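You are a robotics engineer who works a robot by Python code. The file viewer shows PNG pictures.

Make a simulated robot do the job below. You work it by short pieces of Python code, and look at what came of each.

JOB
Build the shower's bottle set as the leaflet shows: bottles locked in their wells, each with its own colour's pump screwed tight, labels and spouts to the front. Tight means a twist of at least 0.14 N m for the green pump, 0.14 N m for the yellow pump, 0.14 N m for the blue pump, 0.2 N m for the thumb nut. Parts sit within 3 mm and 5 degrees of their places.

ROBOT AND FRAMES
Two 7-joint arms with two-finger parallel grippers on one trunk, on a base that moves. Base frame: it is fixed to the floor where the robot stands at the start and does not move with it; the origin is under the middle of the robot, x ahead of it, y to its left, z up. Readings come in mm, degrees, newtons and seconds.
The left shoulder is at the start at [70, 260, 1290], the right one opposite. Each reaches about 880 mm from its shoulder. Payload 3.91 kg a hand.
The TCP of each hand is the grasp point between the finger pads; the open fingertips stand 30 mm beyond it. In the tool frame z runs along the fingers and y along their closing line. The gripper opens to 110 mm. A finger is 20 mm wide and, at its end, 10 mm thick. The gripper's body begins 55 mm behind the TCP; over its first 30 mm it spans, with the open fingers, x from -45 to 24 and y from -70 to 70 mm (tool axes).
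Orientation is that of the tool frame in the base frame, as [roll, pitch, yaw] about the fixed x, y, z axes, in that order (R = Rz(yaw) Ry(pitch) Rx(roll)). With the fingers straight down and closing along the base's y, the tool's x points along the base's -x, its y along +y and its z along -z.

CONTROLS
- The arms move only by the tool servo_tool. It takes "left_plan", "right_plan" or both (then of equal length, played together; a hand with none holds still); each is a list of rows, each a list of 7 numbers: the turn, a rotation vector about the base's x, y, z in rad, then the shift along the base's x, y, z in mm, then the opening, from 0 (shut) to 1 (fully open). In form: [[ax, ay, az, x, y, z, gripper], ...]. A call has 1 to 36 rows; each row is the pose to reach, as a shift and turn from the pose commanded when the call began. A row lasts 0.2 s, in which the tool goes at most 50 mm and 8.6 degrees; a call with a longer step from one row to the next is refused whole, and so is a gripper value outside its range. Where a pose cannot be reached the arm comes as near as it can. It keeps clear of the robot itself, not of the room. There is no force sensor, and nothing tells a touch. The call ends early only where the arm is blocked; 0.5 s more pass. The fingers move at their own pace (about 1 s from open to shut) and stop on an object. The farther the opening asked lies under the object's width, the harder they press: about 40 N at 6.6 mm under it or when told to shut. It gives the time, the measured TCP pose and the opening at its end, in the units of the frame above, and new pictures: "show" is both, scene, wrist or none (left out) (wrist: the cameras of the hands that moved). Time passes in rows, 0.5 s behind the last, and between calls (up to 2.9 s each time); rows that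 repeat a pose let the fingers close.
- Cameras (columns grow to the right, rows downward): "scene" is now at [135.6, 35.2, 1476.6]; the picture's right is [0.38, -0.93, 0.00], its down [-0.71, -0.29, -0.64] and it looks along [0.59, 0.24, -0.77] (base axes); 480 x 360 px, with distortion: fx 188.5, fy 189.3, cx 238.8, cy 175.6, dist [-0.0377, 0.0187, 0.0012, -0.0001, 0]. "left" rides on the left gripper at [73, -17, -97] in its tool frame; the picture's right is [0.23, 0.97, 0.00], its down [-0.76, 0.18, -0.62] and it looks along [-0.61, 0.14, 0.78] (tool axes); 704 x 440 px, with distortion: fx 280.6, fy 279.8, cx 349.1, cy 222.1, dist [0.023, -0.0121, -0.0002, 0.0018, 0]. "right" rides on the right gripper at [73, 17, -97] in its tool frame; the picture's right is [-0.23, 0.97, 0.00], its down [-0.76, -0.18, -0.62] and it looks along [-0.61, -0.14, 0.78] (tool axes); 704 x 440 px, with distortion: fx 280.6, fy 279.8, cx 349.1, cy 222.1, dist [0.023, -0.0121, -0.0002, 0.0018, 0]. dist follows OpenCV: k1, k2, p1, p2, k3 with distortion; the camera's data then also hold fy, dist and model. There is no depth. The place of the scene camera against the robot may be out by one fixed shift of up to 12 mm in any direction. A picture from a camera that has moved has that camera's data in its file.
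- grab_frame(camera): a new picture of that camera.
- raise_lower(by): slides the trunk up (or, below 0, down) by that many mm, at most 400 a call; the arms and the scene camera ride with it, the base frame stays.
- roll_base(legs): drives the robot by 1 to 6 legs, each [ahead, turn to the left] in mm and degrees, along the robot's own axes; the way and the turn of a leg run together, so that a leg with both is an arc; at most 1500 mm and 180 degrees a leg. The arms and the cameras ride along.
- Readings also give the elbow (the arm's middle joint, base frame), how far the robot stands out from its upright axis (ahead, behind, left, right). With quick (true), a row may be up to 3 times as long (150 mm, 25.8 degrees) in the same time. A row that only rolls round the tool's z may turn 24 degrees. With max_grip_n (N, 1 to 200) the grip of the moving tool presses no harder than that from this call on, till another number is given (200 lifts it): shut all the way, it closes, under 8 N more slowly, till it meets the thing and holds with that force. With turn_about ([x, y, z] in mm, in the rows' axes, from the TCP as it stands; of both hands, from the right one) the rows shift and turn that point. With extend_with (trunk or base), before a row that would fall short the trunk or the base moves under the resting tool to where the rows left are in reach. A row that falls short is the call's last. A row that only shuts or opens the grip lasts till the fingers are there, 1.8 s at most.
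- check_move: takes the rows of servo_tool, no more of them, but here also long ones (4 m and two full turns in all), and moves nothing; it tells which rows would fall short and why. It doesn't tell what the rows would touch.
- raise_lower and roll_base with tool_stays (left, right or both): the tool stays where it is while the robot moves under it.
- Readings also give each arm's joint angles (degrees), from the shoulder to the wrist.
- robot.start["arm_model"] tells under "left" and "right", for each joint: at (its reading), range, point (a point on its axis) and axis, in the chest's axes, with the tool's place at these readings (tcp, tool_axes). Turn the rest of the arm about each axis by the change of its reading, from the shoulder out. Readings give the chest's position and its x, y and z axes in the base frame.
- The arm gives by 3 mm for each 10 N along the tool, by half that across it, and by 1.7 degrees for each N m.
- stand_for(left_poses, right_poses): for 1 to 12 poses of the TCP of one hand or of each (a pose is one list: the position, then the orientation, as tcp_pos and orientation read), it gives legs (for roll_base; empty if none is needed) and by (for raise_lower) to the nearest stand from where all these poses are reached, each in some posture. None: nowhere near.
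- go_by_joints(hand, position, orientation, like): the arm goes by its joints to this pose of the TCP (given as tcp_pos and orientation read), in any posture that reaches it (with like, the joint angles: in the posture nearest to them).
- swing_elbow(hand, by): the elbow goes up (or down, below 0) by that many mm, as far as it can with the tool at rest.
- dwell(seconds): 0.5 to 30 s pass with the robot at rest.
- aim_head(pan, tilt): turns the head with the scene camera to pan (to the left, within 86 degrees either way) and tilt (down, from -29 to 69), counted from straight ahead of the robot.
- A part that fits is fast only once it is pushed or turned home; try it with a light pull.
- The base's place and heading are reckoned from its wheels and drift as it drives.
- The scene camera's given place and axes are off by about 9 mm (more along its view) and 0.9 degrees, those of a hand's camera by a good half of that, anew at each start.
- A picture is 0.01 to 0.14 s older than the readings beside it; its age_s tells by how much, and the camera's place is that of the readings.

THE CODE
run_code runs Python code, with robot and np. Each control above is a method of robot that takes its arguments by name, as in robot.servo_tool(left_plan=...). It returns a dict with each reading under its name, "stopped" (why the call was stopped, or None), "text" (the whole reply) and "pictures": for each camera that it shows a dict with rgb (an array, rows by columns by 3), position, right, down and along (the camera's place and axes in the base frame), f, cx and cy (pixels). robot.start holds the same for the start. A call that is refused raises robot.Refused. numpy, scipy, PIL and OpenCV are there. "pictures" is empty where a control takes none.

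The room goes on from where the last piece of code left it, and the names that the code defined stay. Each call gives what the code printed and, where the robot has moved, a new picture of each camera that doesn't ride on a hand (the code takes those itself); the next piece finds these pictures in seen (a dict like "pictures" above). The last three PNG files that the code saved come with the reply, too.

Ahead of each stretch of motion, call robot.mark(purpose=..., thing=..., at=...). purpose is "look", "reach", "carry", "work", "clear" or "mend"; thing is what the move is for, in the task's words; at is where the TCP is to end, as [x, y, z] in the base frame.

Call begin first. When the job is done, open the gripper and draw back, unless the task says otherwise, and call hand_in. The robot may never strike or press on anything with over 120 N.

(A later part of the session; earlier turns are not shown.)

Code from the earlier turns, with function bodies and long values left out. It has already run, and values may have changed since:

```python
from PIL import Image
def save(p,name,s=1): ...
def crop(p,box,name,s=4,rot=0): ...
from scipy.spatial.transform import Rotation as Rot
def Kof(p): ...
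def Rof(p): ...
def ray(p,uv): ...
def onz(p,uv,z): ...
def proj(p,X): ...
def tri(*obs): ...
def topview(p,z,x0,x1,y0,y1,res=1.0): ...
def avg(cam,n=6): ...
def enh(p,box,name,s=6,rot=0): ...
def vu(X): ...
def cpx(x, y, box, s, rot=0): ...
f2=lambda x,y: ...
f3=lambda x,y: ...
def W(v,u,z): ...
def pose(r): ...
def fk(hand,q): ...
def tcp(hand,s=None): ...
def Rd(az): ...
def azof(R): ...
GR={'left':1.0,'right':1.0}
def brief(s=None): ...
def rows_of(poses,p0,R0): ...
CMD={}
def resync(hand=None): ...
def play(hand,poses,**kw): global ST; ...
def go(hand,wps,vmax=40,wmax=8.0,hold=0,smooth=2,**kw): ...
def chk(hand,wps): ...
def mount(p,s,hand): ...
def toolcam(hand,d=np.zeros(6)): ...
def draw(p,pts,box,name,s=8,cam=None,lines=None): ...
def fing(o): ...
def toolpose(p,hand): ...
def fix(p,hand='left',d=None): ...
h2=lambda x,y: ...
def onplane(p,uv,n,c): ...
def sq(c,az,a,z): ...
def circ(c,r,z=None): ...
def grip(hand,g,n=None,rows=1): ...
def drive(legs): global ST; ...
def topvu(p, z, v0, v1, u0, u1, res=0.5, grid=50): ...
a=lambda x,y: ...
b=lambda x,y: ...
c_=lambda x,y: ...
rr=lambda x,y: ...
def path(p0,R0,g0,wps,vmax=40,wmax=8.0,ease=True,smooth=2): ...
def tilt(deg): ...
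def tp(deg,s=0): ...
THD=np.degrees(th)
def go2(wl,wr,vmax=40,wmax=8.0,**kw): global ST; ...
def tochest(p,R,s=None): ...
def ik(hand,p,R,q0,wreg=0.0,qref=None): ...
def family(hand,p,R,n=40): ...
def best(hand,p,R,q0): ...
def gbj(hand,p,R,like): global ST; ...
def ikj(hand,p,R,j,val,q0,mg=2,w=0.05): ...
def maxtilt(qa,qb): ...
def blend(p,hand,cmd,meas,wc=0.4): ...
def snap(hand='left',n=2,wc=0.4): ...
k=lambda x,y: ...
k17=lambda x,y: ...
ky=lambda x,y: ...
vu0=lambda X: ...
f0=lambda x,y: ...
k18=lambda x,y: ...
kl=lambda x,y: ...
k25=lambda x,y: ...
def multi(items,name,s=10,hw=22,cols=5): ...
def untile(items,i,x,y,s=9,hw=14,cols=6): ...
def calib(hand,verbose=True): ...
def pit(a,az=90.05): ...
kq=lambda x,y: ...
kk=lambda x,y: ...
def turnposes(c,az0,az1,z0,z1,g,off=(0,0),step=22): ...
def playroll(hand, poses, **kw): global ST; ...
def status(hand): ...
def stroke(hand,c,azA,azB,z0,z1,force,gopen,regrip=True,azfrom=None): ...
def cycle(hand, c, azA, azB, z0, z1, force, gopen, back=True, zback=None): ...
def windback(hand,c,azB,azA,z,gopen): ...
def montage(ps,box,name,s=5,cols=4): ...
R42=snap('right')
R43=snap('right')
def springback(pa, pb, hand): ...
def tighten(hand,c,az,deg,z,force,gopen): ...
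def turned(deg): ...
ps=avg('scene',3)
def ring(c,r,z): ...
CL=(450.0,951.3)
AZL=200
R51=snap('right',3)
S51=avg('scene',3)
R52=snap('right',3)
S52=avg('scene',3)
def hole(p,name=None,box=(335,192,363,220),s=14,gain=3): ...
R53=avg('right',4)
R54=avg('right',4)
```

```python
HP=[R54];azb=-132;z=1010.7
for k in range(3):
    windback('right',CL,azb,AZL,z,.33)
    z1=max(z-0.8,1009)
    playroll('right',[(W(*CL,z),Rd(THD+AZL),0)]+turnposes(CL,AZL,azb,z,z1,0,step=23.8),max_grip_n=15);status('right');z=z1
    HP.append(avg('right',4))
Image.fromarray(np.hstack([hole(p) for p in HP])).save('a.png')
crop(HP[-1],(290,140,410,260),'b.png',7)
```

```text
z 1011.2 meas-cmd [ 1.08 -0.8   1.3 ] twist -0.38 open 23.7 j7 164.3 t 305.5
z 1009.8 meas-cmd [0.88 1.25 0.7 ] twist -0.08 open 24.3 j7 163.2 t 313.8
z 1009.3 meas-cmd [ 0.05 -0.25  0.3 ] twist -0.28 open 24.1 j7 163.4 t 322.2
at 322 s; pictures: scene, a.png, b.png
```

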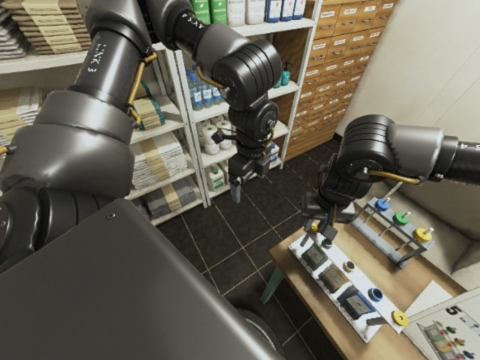

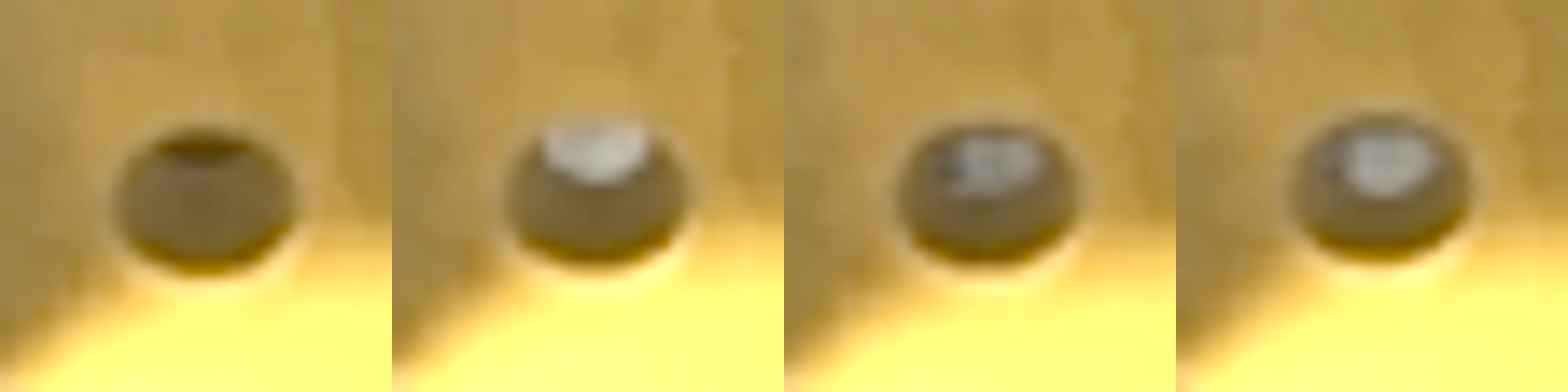

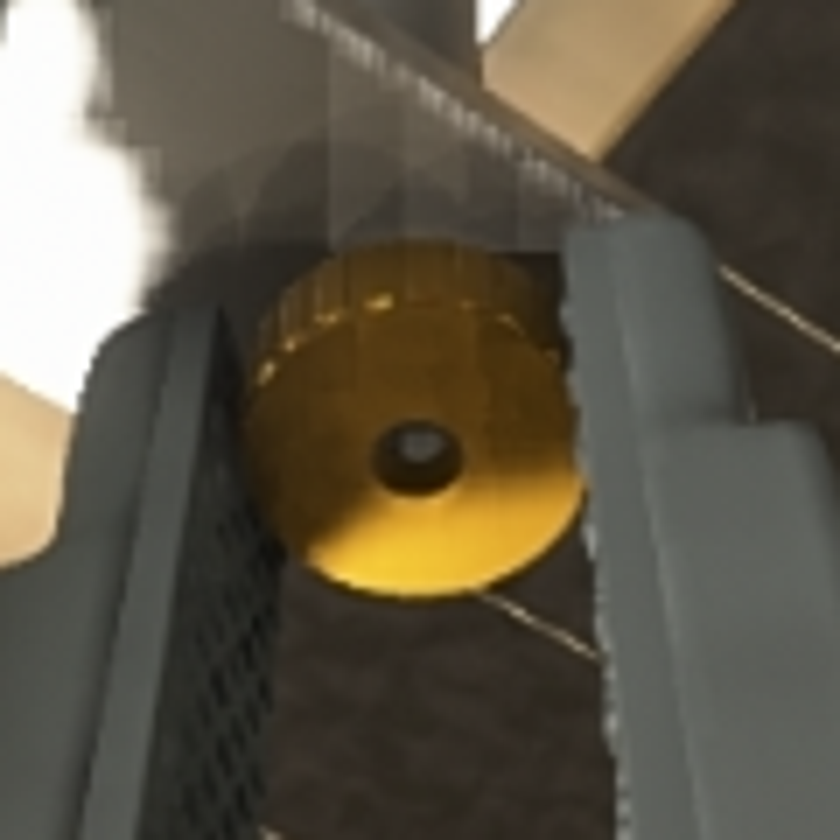

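```python
windback('right',CL,-132,-80,1009,.33)
pa,pb=tighten('right',CL,-80,48,1009,30,.33)
Image.fromarray(np.hstack([hole(p) for p in (HP[-1],pa,pb,R42,R43)])).save('a.png')
crop(pb,(0,0,704,440),'b.png',2)
```

```text
z 1009.4 meas-cmd [-0.27 -0.4   0.4 ] twist -0.08 open 23.7 j7 159.1 t 326.5
z 1010.7 meas-cmd [ 0.26 -0.18  1.7 ] twist -0.08 open 36.7 j7 159.1 t 327.3
spring-back [ 0.2   0.14  0.55 -0.03 -0.04  0.04] 214 0.14 -> torque -0.02
at 327 s; pictures: scene, a.png, b.png
```

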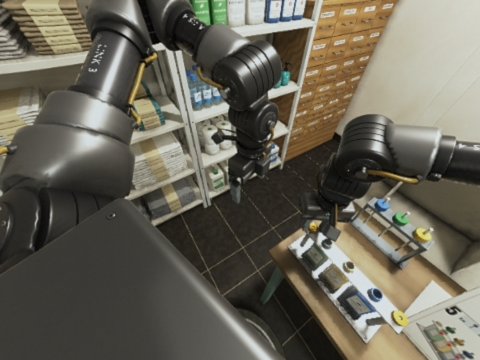

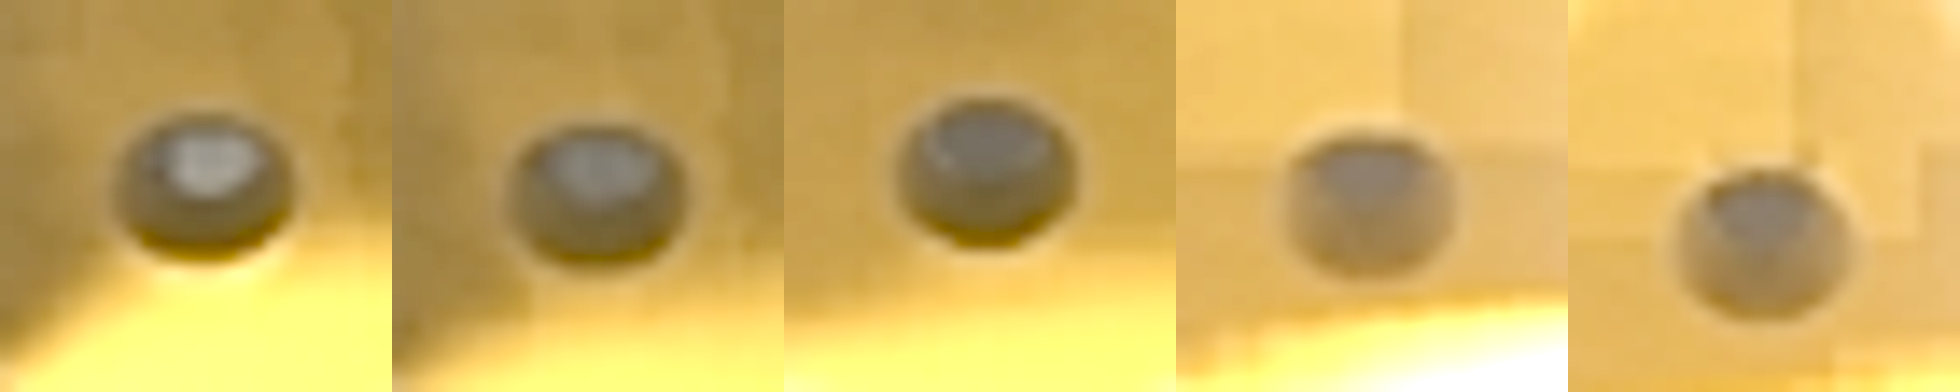

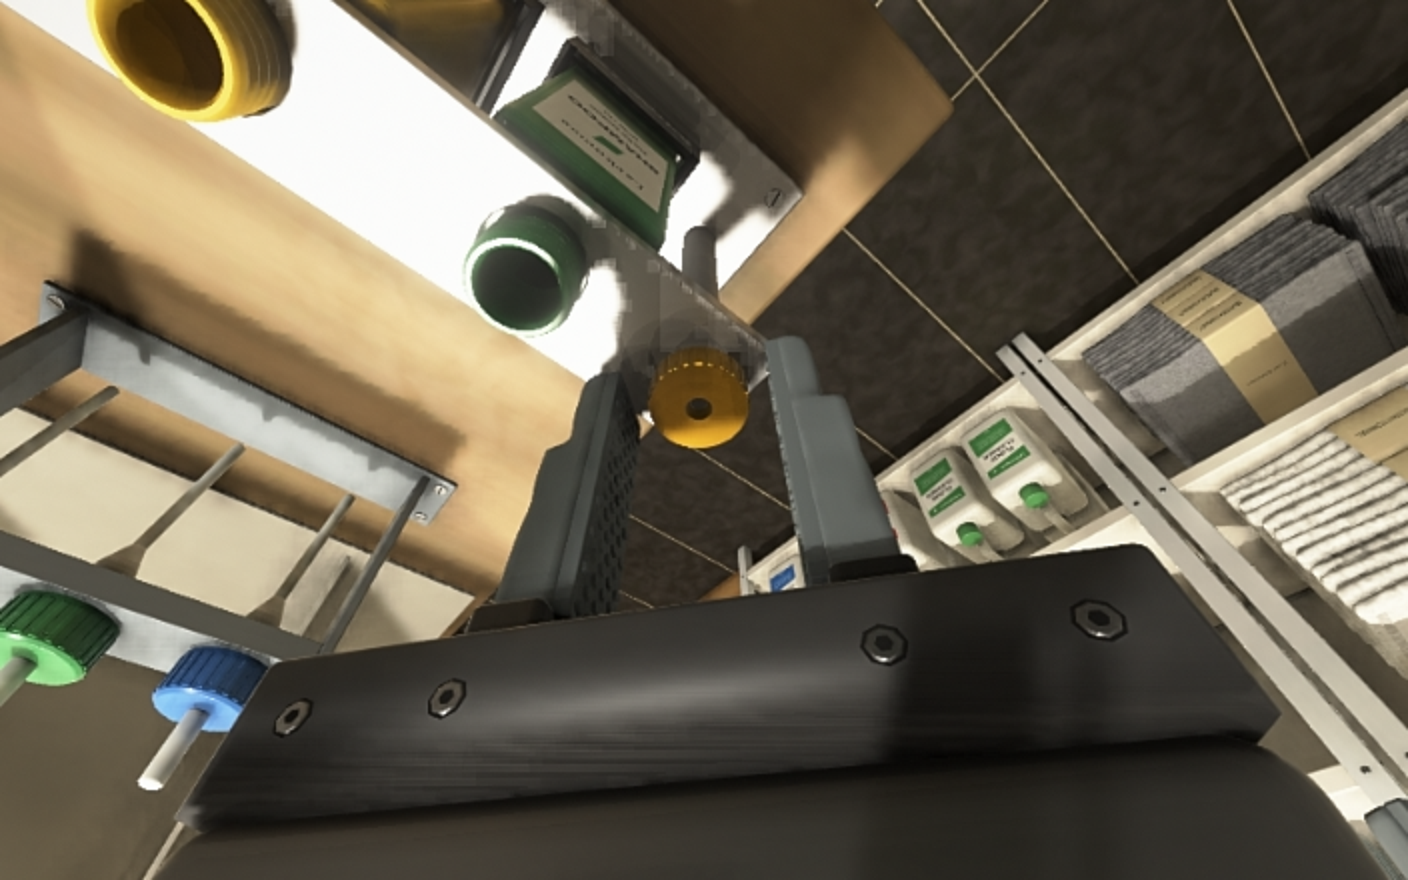

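```python
for i,p in enumerate(HP+[pa,pb]):
    try:
        x,n,er=springback(HP[-1],p,'right');print(i,x,n,round(er,2))
    except Exception as ex: print(i,ex)
def hole2(p,box=(339,196,359,216),s=20):
    im=np.array(Image.fromarray(p['rgb']).crop(box).resize(((box[2]-box[0])*s,(box[3]-box[1])*s),Image.BICUBIC)).astype(float)
    b=im[...,2];return np.clip((b-0)*255/max(np.percentile(b[100:300,100:300],99),1),0,255).astype(np.uint8)
Image.fromarray(np.vstack([np.hstack([hole2(p) for p in HP]),np.hstack([hole2(p) for p in (pa,pb,R42,R43)])])).save('a.png')
```

```text
0 [-0.29 -0.25  1.34 -0.16 -0.28  0.61] 210 0.21
1 [-0.07 -0.4   0.4  -0.09 -0.25 -0.29] 208 0.21
2 [-0.17 -0.05 -0.14 -0.22 -0.24  0.13] 210 0.15
3 [ 0.  0.  0. -0.  0.  0.] 210 0.0
4 [-2.96  2.1   1.59 -0.59 -0.19  3.97] 199 0.47
5 [-2.8   2.33  2.1  -0.62 -0.24  4.  ] 199 0.58
at 327 s; pictures: a.png
```

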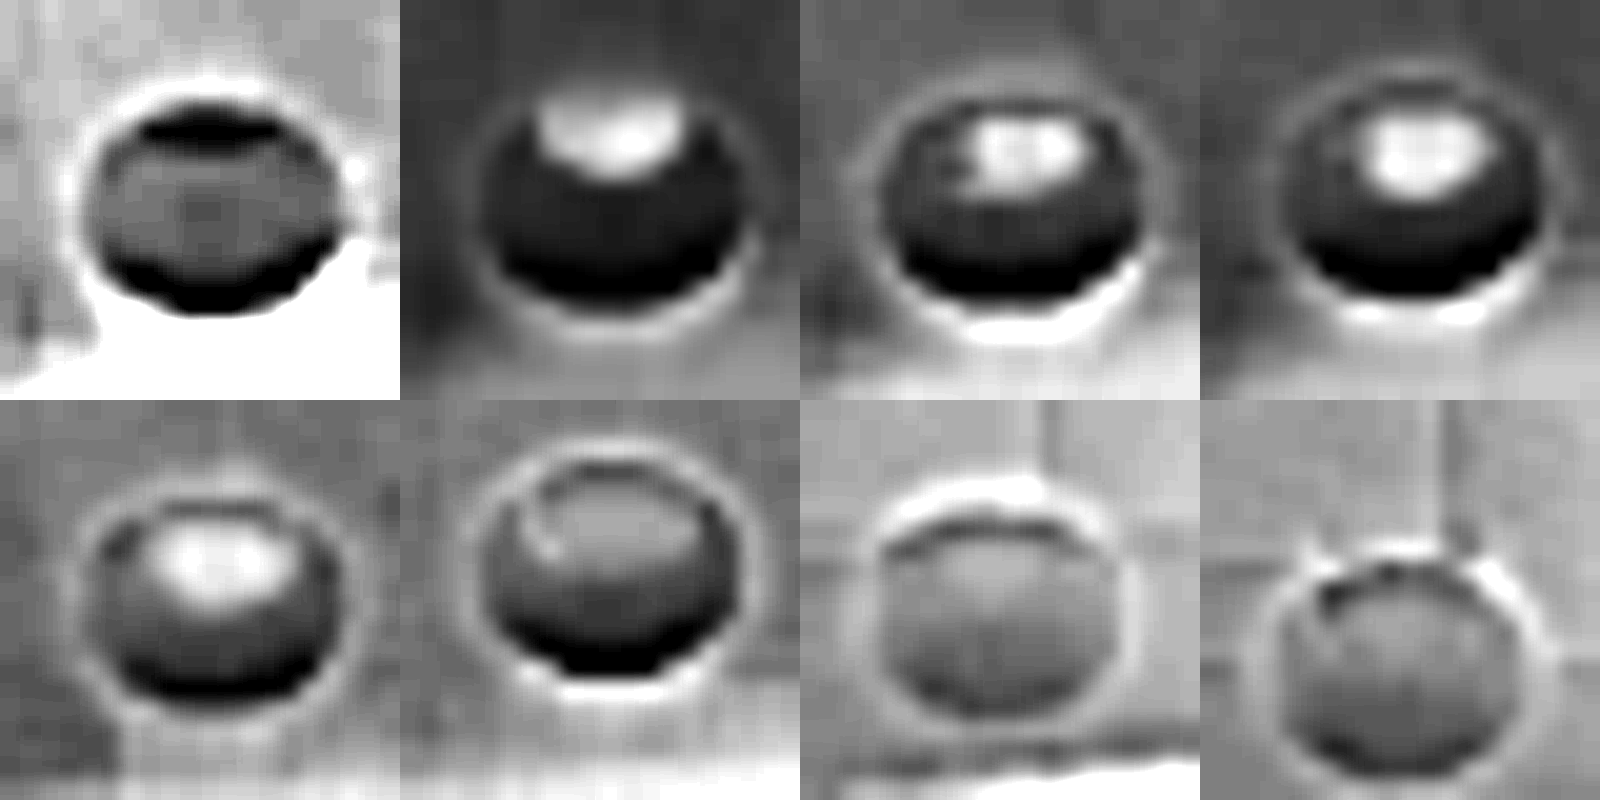

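```python
windback('right',CL,-128,4,1009,.33)
playroll('right',[(W(*CL,1009),Rd(THD+4),0)],max_grip_n=30);status('right');p0_=avg('right',3)
playroll('right',turnposes(CL,4,-128,1009,1009,0,step=14.7));status('right');pa=avg('right',3)
playroll('right',[(*CMD['right'],.33)]);status('right');pb=avg('right',3)
x,n,er=springback(pa,pb,'right');print(x,n,er)
def kn(p): return np.array(Image.fromarray(p['rgb']).crop((315,168,385,218)).resize((700,500),Image.BICUBIC))
Image.fromarray(np.vstack([np.hstack([kn(p0_),kn(pa)]),np.hstack([kn(pb),kn(R53)])])).save('a.png')
Image.fromarray(np.hstack([hole2(p) for p in (p0_,pa,pb)])).save('b.png')
```

```text
z 1011.2 meas-cmd [-0.32  0.01  2.2 ] twist -0.08 open 23.1 j7 34.5 t 330.6
z 1009.7 meas-cmd [-0.41  0.02  0.7 ] twist 0.12 open 23.8 j7 159.3 t 332.9
z 1009.6 meas-cmd [-0.2   0.09  0.6 ] twist -0.38 open 36.7 j7 159.7 t 333.4
[-0.03 -0.1  -0.59  0.1  -0.09 -0.76] 171 0.20383480859680958
at 333 s; pictures: scene, a.png, b.png
```

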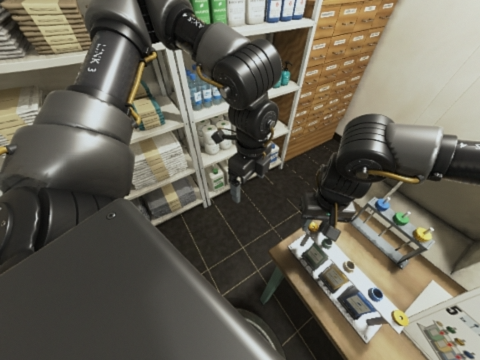

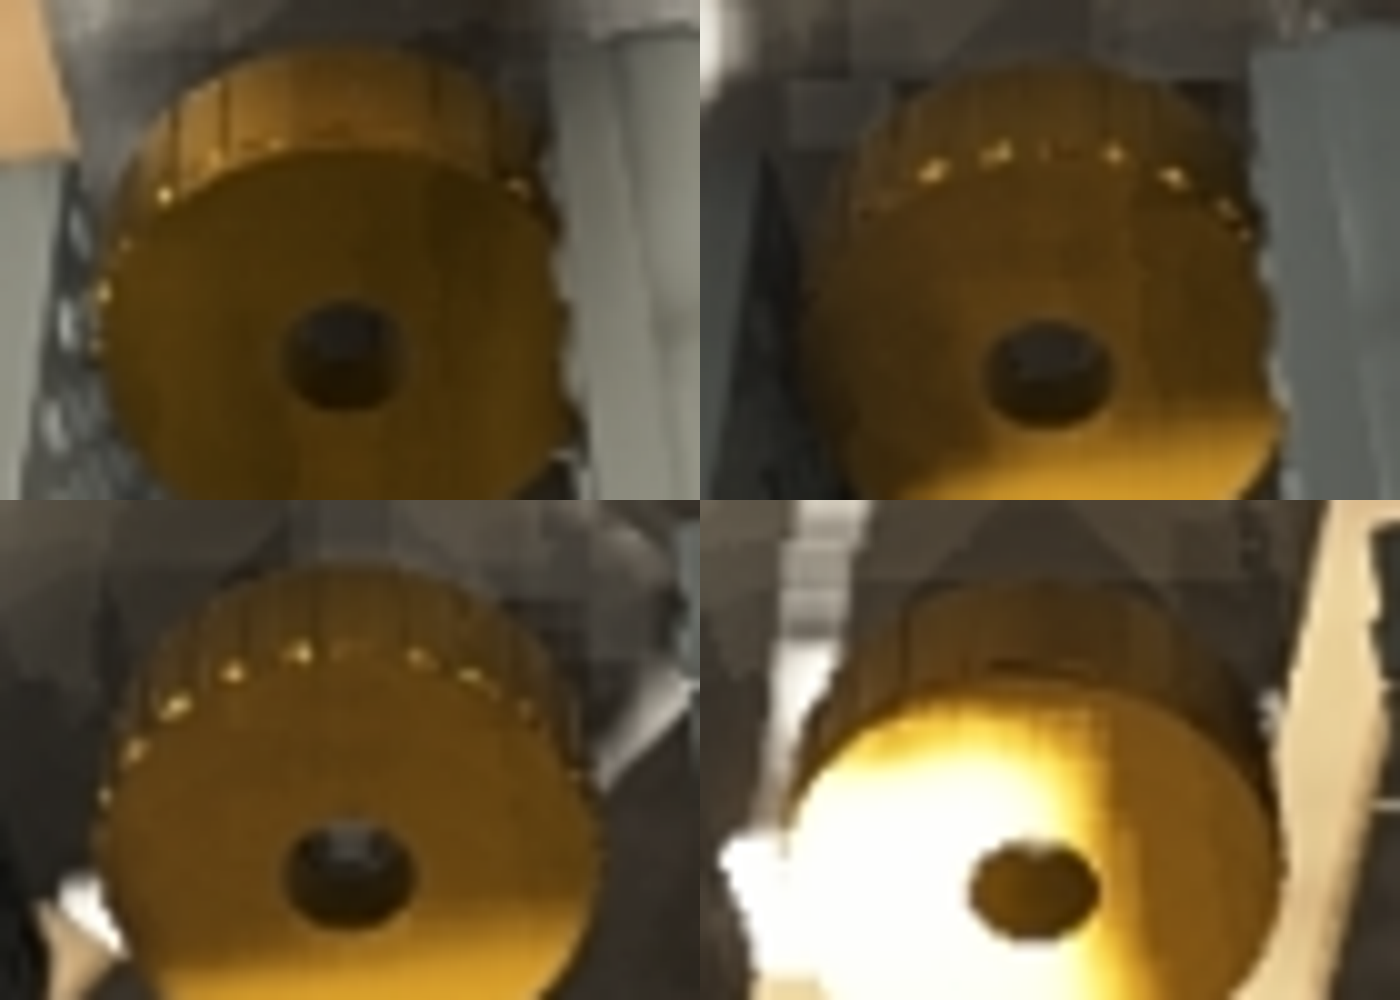

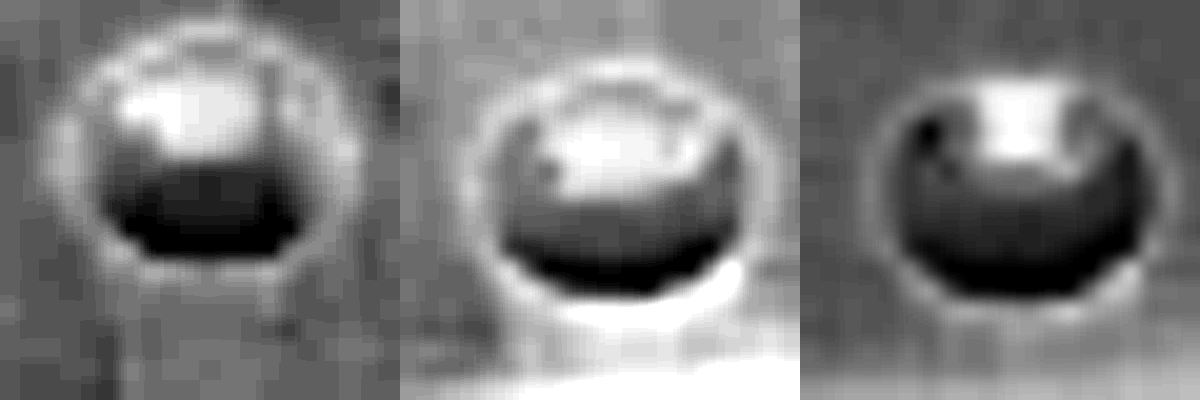

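```python
R55=snap('right',3,wc=0.6);F55=fix(R55,'right')
crop(R55,(0,130,260,420),'a.png',4.5)
S55=avg('scene',4);crop(S55,(330,130,480,300),'b.png',7)
for nm,px in (('plate L near',(880,525)),('bottom left',(937,455)),('plate R near',(1150,665))):
    print(nm,vu(onz(ps,(px[0]/3,px[1]/3),860)))
for z in (950,1000,1050,1100):print(z,vu(onz(ps,(948/3,352/3),z)),vu(onz(ps,(1425/3,522/3),z)))
print(vu(onz(F55,(478/2,595/2),860)))
```

```text
cmd [ 450.   951.3 1009. ] meas-cmd [-0.2   0.09  0.6 ] cam-cmd [ 0.14 -1.38  1.28] rot [-0.08  0.06 -0.38] [-0.2   0.06 -0.35] open 36.7 j7 159.7
plate L near [742.22 994.78 860.  ]
bottom left [938.34 996.89 860.  ]
plate R near [748.53 636.46 860.  ]
950 [1086.08 1071.77  950.  ] [1094.73  449.28  950.  ]
1000 [ 996.82 1048.21 1000.  ] [1004.62  486.58 1000.  ]
1050 [ 907.55 1024.64 1050.  ] [ 914.51  523.87 1050.  ]
1100 [ 818.28 1001.08 1100.  ] [ 824.39  561.17 1100.  ]
[742.17 986.39 860.  ]
at 333 s; pictures: a.png, b.png
```

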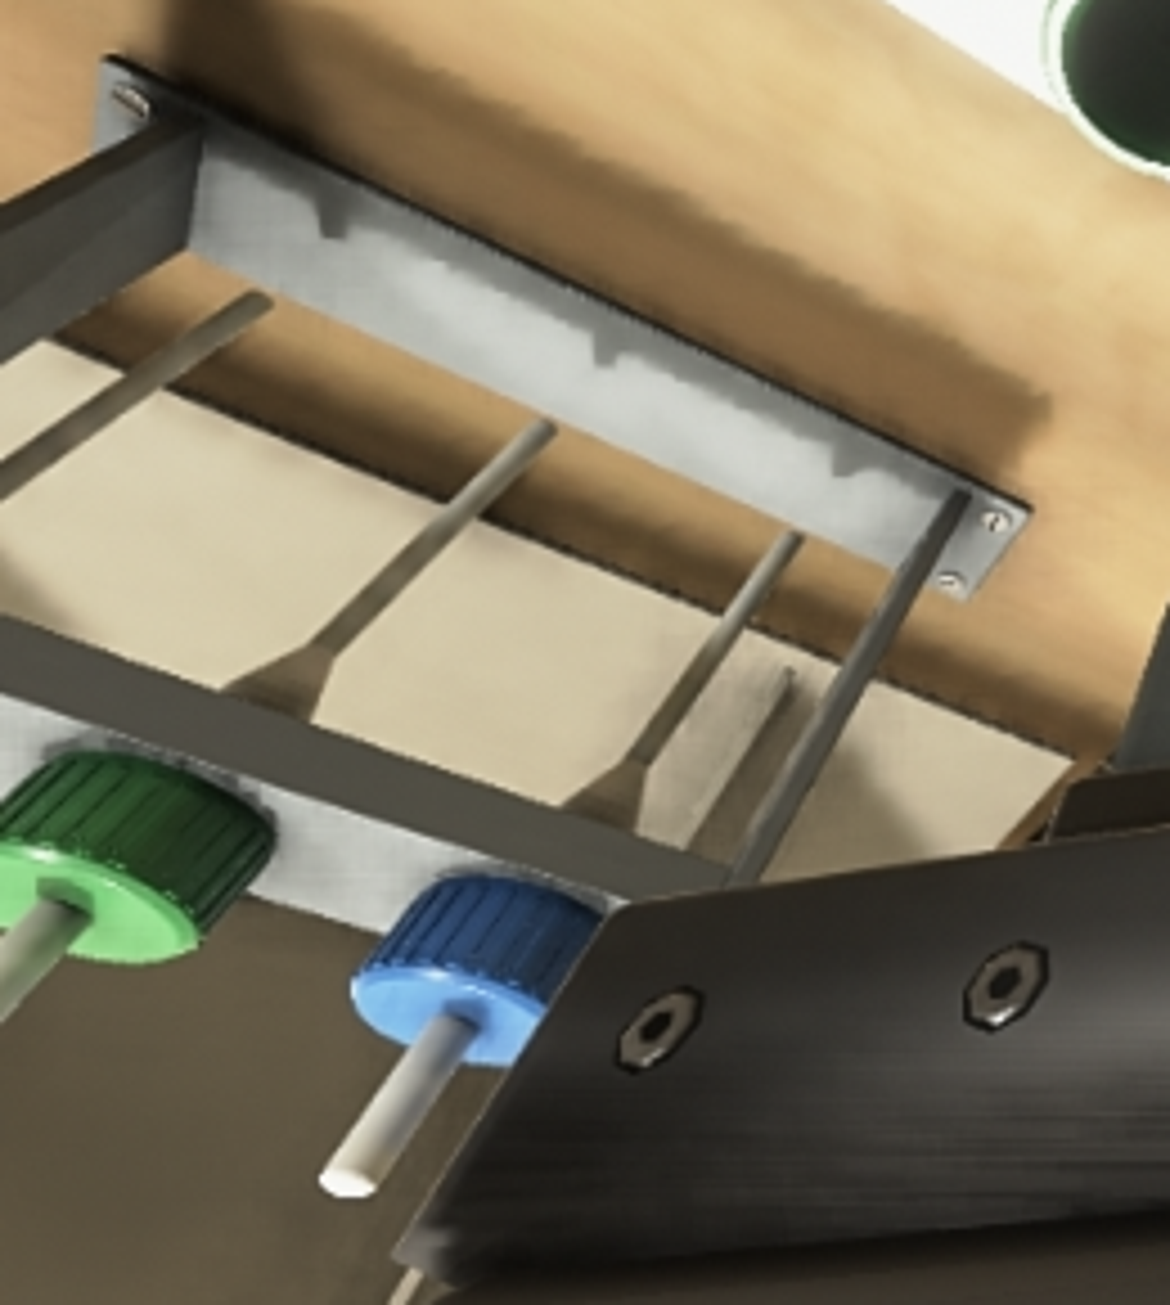

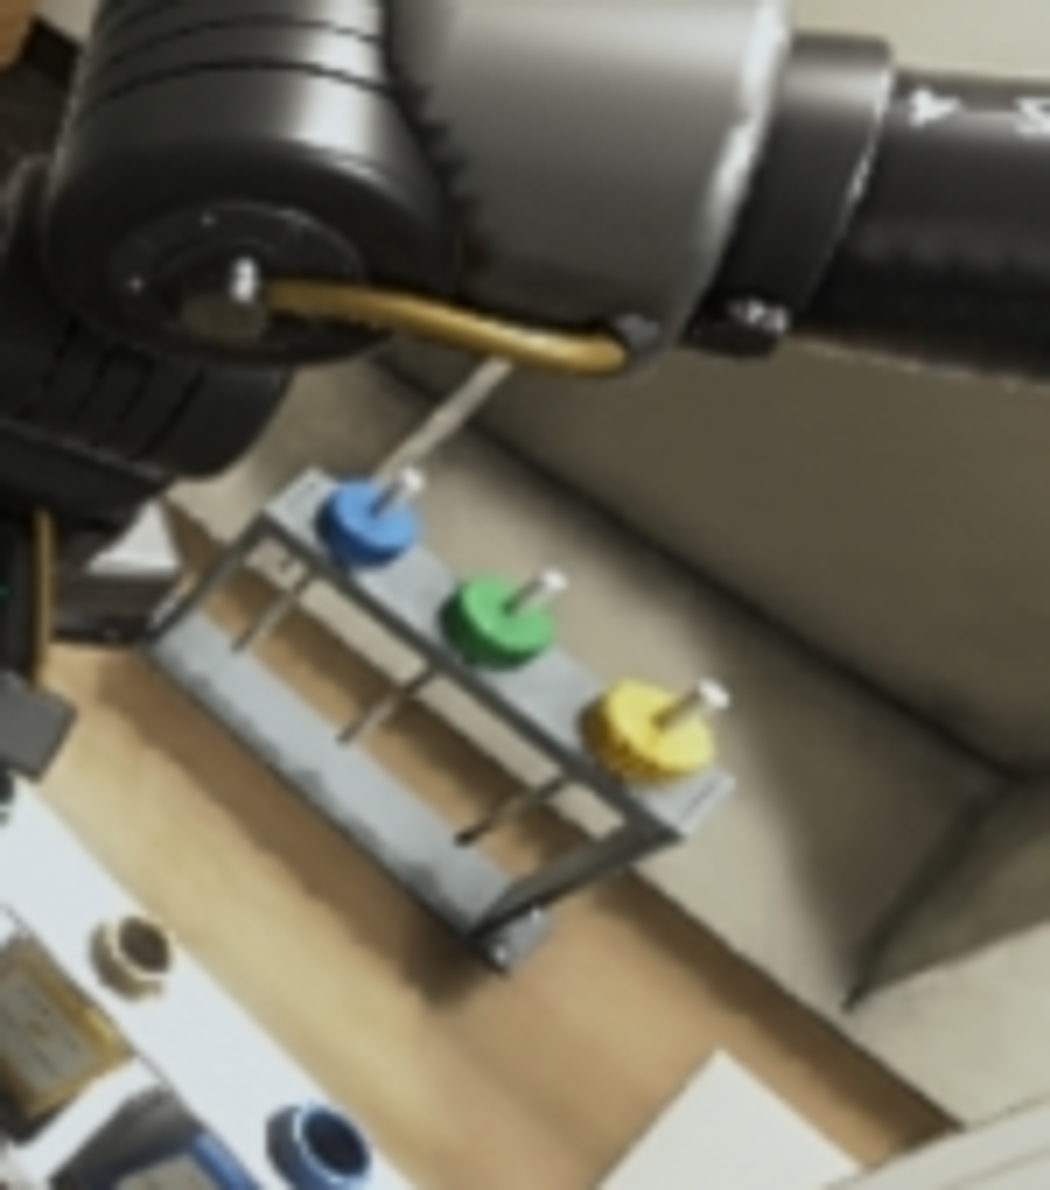

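```python
bx=(0,130,260,420);bs=(330,130,480,300)
def onaxis(p,uv,c):
    o,d=ray(p,uv);A=W(*c,0);t=((A-o)[:2]@d[:2])/(d[:2]@d[:2]);X=o+t*d;return vu(X),round(float(np.linalg.norm((X-A)[:2])),1)
for nm,px,c in (('blue stem top',(348,1183),(673,888.5)),('blue collar top',(462,1016),(673,888.5)),('blue tube',(795,537),(673,888.5)),('blue cone end',(636,762),(673,888.5)),('green collar top',(68,900),(673,832.5)),('green tube',(545,425),(673,832.5)),('green cone end',(322,650),(673,832.5)),('yellow tube',(262,297),(673,778))):
    print(nm,onaxis(F55,cpx(*px,bx,4.5),c))
for nm,a,b in (('blue stem',(348,1183),(410,482)),('blue tube',(795,537),(238,648)),('green tube',(545,425),(343,740)),('yellow tube',(262,297),(461,840))):
    X,er=tri((F55,cpx(*a,bx,4.5)),(S55,cpx(*b,bs,7)));print(nm,vu(X),er)
for z in (1080,1100,1120):print(vu(onz(ps,(1253/3,557/3),z)))
print(vu(onz(ps,(1048/3,818/3),860)))
```

```text
blue stem top (array([ 672.97,  887.87, 1025.02]), 0.6)
blue collar top (array([672.97, 887.84, 998.83]), 0.7)
blue tube (array([672.96, 887.65, 881.72]), 0.8)
blue cone end (array([672.95, 887.46, 947.21]), 1.0)
green collar top (array([672.98, 832.4 , 998.58]), 0.1)
green tube (array([672.97, 832.37, 881.43]), 0.1)
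green cone end (array([673.13, 833.03, 947.41]), 0.5)
yellow tube (array([672.98, 777.96, 881.14]), 0.0)
blue stem [ 667.26  890.41 1027.06] [2.3, 2.3]
blue tube [664.5  890.83 889.79] [3.0, 3.0]
green tube [658.22 837.87 894.81] [2.2, 2.2]
yellow tube [660.71 784.66 892.36] [1.6, 1.6]
[ 711.31  660.98 1080.  ]
[ 683.09  669.88 1100.  ]
[ 654.86  678.78 1120.  ]
[501.26 676.08 860.  ]
at 333 s; pictures: none, as the robot has not moved
```

```python
def rollpath(hand,wps,az0,vmax=38,wmax=21,smooth=2):
    # waypoints (v,u,z,az,grip[,vmax]); fingers stay straight down, az is unwrapped
    P_=[np.r_[vu(CMD[hand][0]),az0]];gs=[GR[hand]];ts=[0.]
    for w in wps:
        q=np.array(w[:4],float);vm=w[5] if len(w)>5 else vmax
        ts.append(ts[-1]+max(np.linalg.norm(q[:3]-P_[-1][:3])/vm,abs(q[3]-P_[-1][3])/wmax,0.3));P_.append(q);gs.append(w[4])
    ts=np.array(ts);P_=np.array(P_);n=int(np.ceil(ts[-1]-1e-6));n2=n+int(np.ceil(smooth*.5));out=[]
    for k in range(1,n2+1):
        tt=np.clip((k-np.linspace(0,n2-n,9))*ts[-1]/n,0,ts[-1])
        q=[np.interp(tt,ts,P_[:,i]).mean() for i in range(4)]
        out.append((W(*q[:3]),Rd(THD+q[3]),float(gs[int(np.clip(np.searchsorted(ts,tt.mean()),1,len(gs)-1))])))
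    return out
def rollrows(hand,poses):
    p0,R0=CMD[hand];rows=[];prev=R0;ang=0
    for p,R,g in poses:
        ang+=Rot.from_matrix(R@prev.T).as_rotvec()[2];prev=R
        rows.append([0.,0.,float(ang),*[float(x) for x in p-p0],float(g)])
    return rows
def goroll(hand,wps,az0,check=True,**kw):
    ps_=rollpath(hand,wps,az0)
    if check:
        c=robot.check_move(**{hand+'_plan':rollrows(hand,ps_)})
        if 'every row is in reach' not in c['text']: print('NOT MOVED',c['text']);return False
    playroll(hand,ps_,**kw);status(hand);return True
PG=(673,832.4);PY=(673,777.6);PB=(673,887.8)
robot.mark(purpose='reach',thing='green pump',at=[float(x) for x in W(*PG,1015)])
if goroll('right',[(*CL,1040,-120,.33,20),(480,935,1068,-70,.45),(*PG,1068,145,.45),(*PG,1060,148,.45,15)],-128):
    R56=snap('right',3);crop(R56,(0,0,704,440),'a.png',2);brief()
```

```text
Traceback (most recent call last):
  File "code114", line 27, in <module>
    if goroll('right',[(*CL,1040,-120,.33,20),(480,935,1068,-70,.45),(*PG,1068,145,.45),(*PG,1060,148,.45,15)],-128):
       ~~~~~~^^^^^^^^^^^^^^^^^^^^^^^^^^^^^^^^^^^^^^^^^^^^^^^^^^^^^^^^^^^^^^^^^^^^^^^^^^^^^^^^^^^^^^^^^^^^^^^^^^^^^^^
  File "code114", line 24, in goroll
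    playroll(hand,ps_,**kw);status(hand);return True
    ~~~~~~~~^^^^^^^^^^^^^^^
  File "code85", line 15, in playroll
    ST=robot.servo_tool(**{hand+'_plan':rows},**kw)
Refused: row 3 steps farther than a row can; nothing moved
at 333 s; pictures: scene
```

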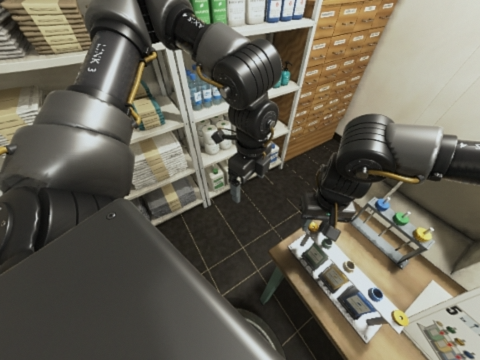

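```python
def goroll(hand,wps,az0,check=True,wmax=8.4,vmax=40,**kw):
    ps_=rollpath(hand,wps,az0,vmax=vmax,wmax=wmax)
    if check:
        c=robot.check_move(**{hand+'_plan':rollrows(hand,ps_[::-1][::2][::-1])})
        if 'every row is in reach' not in c['text']: print('NOT MOVED',c['text']);return False
    for i in range(0,len(ps_),36): playroll(hand,ps_[i:i+36],**kw)
    status(hand);return True
if goroll('right',[(*CL,1040,-116,.33,20),(475,938,1068,-85,.45),(668,835,1068,82,.45),(*PG,1060,90,.45,15)],-128):
    R56=snap('right',3);crop(R56,(0,0,704,440),'a.png',2);brief()
```

```text
z 1061.2 meas-cmd [ 0.58 -0.41  1.2 ] twist -0.08 open 49.7 j7 -92.8 t 339.7
cmd [ 673.   832.4 1060. ] meas-cmd [ 0.58 -0.41  1.2 ] cam-cmd [ 1.16 -1.7  -0.45] rot [ 0.1  -0.1  -0.08] [ 0.11 -0.05 -0.09] open 49.7 j7 -92.8
left vu [ 348.4  1118.66 1085.8 ] az 107.62 zaxis [ 0.04 -0.09] open 98.8 q [122.4, 36.8, -116.4, 137.2, -67.2, 13.1, 97.5]
right vu [ 673.58  831.99 1061.2 ] az 89.92 zaxis [0.08 0.11] open 49.7 q [112.7, 5.8, -128.0, 75.1, -60.7, 30.5, -92.8]
t 339.7 stopped None base (array([ 51.86, 770.37]), np.float64(17.617619052924525)) chest z 1270.7 {}
at 340 s; pictures: scene, a.png
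```

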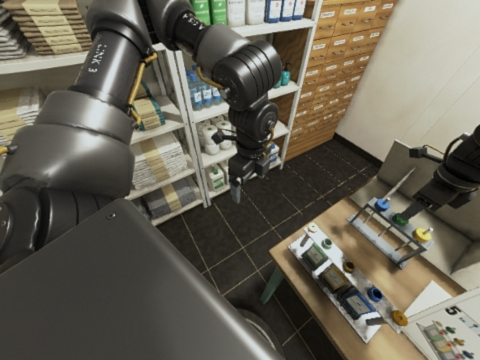

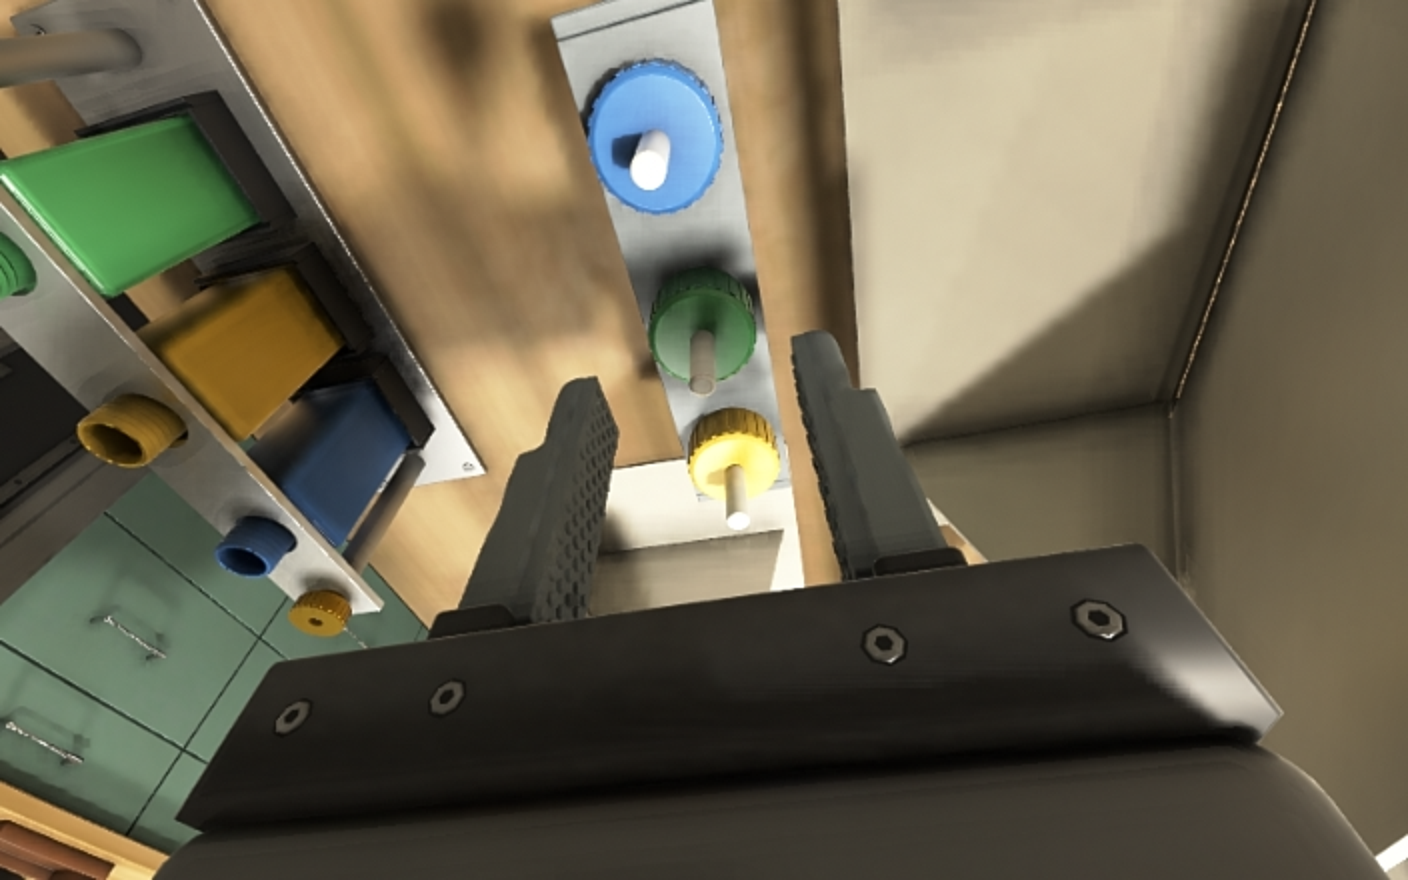

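```python
F56=fix(R56,'right');bq=(280,20,400,280)
X,er=tri((F55,cpx(348,1183,bx,4.5)),(F56,h2(648,175)));print('blue stem',vu(X),er)
X,er=tri((F55,cpx(462,1016,bx,4.5)),(F56,h2(655,143)));print('blue collar',vu(X),er)
X,er=tri((F55,cpx(68,900,bx,4.5)),(F56,h2(703,338)));print('green collar',vu(X),er)
for nm,a,b in (('blue',(648,175),(655,143)),('green',(702,384),(703,338)),('yellow',(738,520),(734,471))):
    print(nm,vu(onz(F56,h2(*a),1025)),vu(onz(F56,h2(*b),998.7)))
lines=[]
for nm,a in (('blue',(648,175)),('green',(702,384)),('yellow',(738,520))):
    c=vu(onz(F56,h2(*a),1025));lines+=[ring(c,3.5,1025),ring(c,3.5,998.7),ring(c,16.5,998.7),ring(c,16.5,982)]
draw(F56,[],bq,'a.png',5.5,lines=lines)
```

```text
blue stem [ 674.49  885.71 1025.02] [2.1, 2.1]
blue collar [674.65 886.32 998.44] [1.5, 1.5]
green collar [674.52 831.03 998.5 ] [1.1, 1.1]
blue [ 674.45  883.53 1025.  ] [674.67 884.87 998.7 ]
green [ 674.03  829.81 1025.  ] [674.43 829.89 998.7 ]
yellow [ 673.8   775.49 1025.  ] [673.49 774.16 998.7 ]
at 340 s; pictures: a.png
```

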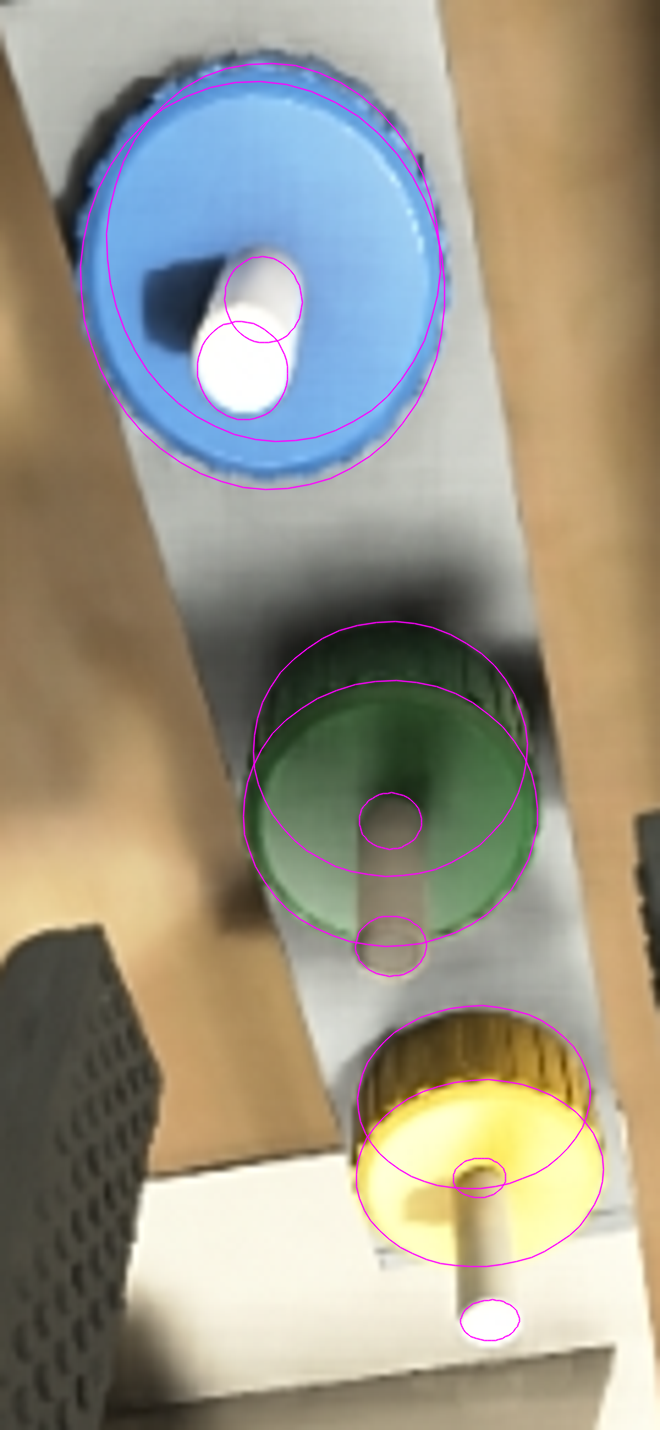

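```python
PG=(673.7,830.4);PB=(674.1,885.3);PY=(673.3,775.6)
goroll('right',[(*PG,1015,90,.45,18)],90,check=False)
R57=snap('right',3);F57=fix(R57,'right');bp=(295,155,405,275)
t_,R_=toolpose(R57,'right')
def tring(p,hand,xy,r,zt):
    t,R=toolpose(p,hand);return [t+R@[xy[0]+r*np.cos(a),xy[1]+r*np.sin(a),zt] for a in np.linspace(0,2*np.pi,49)]
draw(F57,[],bp,'a.png',8,lines=[tring(R57,'right',(0,0),16.5,16.5),tring(R57,'right',(0,0),16.5,33),tring(R57,'right',(0,0),3.7,-9.8)])
```

```text
z 1014.9 meas-cmd [ 1.42  0.36 -0.1 ] twist -0.28 open 49.7 j7 -92.5 t 340.9
cmd [ 673.7  830.4 1015. ] meas-cmd [ 1.42  0.36 -0.1 ] cam-cmd [ 1.62 -0.86  0.23] rot [-0.1  -0.2  -0.28] [ 0.1  -0.13 -0.18] open 49.7 j7 -92.5
at 341 s; pictures: scene, a.png
```

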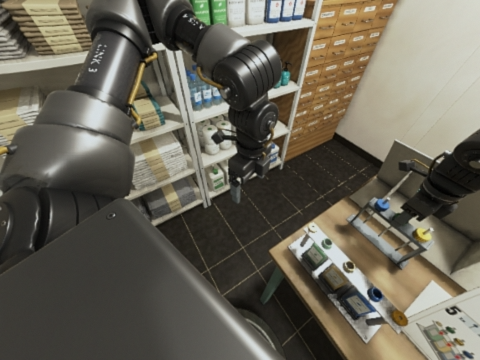

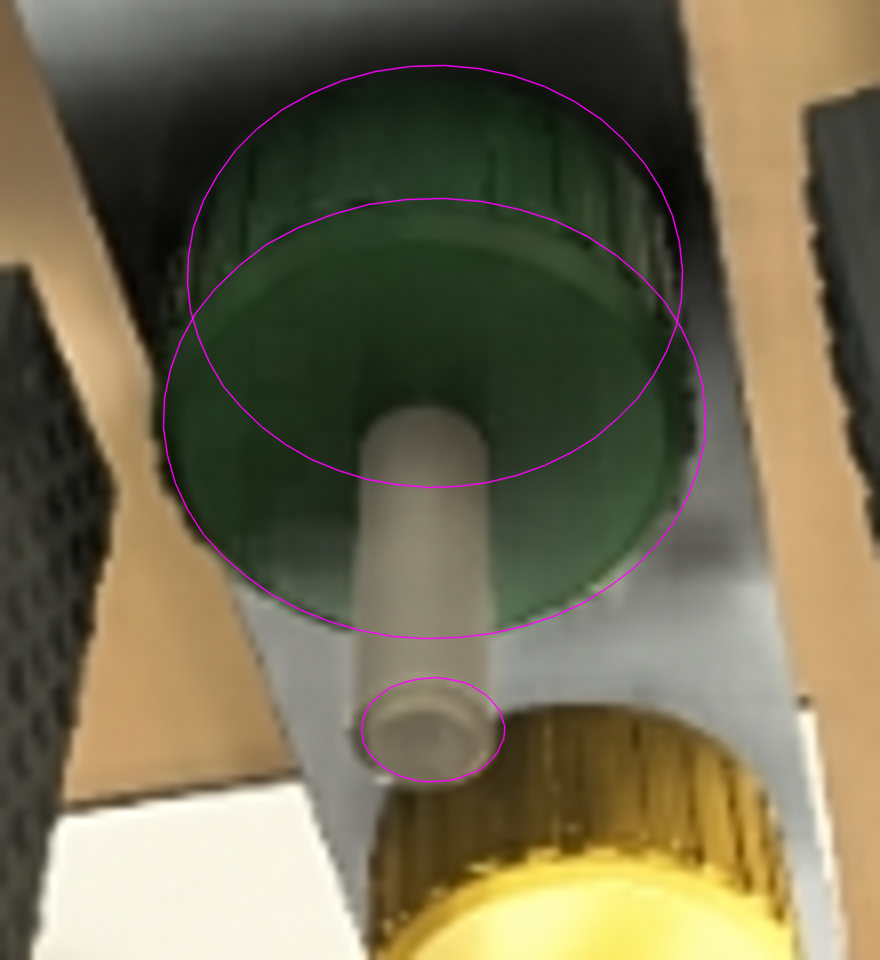

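```python
grip('right',0,18);status('right')
R58=snap('right',2)
NG=(450.2,901.0);NY=(449.4,834.3);NB=(449.0,766.1)
robot.mark(purpose='carry',thing='green pump',at=[float(x) for x in W(*NG,1015)])
if goroll('right',[(*PG,1030,90,0,15),(*PG,1128,100,0,30),(660,835,1146,112,0,25),(455,899,1146,192,0),(*NG,1140,200,0,15)],90):
    R59=snap('right',3);crop(R59,(0,0,704,440),'a.png',2);brief()
```

```text
z 1016.7 meas-cmd [0.19 0.23 1.7 ] twist -0.18 open 32.0 j7 -92.4 t 342.6
cmd [ 673.7  830.4 1015. ] meas-cmd [0.19 0.23 1.7 ] cam-cmd [ 0.53 -0.85  1.6 ] rot [ 0.1  -0.   -0.18] [ 0.14 -0.09 -0.19] open 32.0 j7 -92.4
z 1141.3 meas-cmd [0.53 1.13 1.3 ] twist -0.38 open 32.0 j7 -158.3 t 346.7
cmd [ 450.2  901.  1140. ] meas-cmd [0.53 1.13 1.3 ] cam-cmd [-0.61 -1.48  0.22] rot [ 0.31  0.32 -0.38] [ 0.22  0.24 -0.32] open 32.0 j7 -158.3
left vu [ 348.31 1118.77 1085.9 ] az 107.62 zaxis [ 0.04 -0.09] open 98.8 q [122.4, 36.8, -116.4, 137.2, -67.2, 13.1, 97.5]
right vu [ 450.73  902.13 1141.3 ] az 199.62 zaxis [-0.36  0.26] open 32.0 q [132.9, -3.0, -117.9, 109.6, -46.9, 30.9, -158.3]
t 346.7 stopped None base (array([ 51.86, 770.37]), np.float64(17.617619052924525)) chest z 1270.7 {}
at 347 s; pictures: scene, a.png
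```

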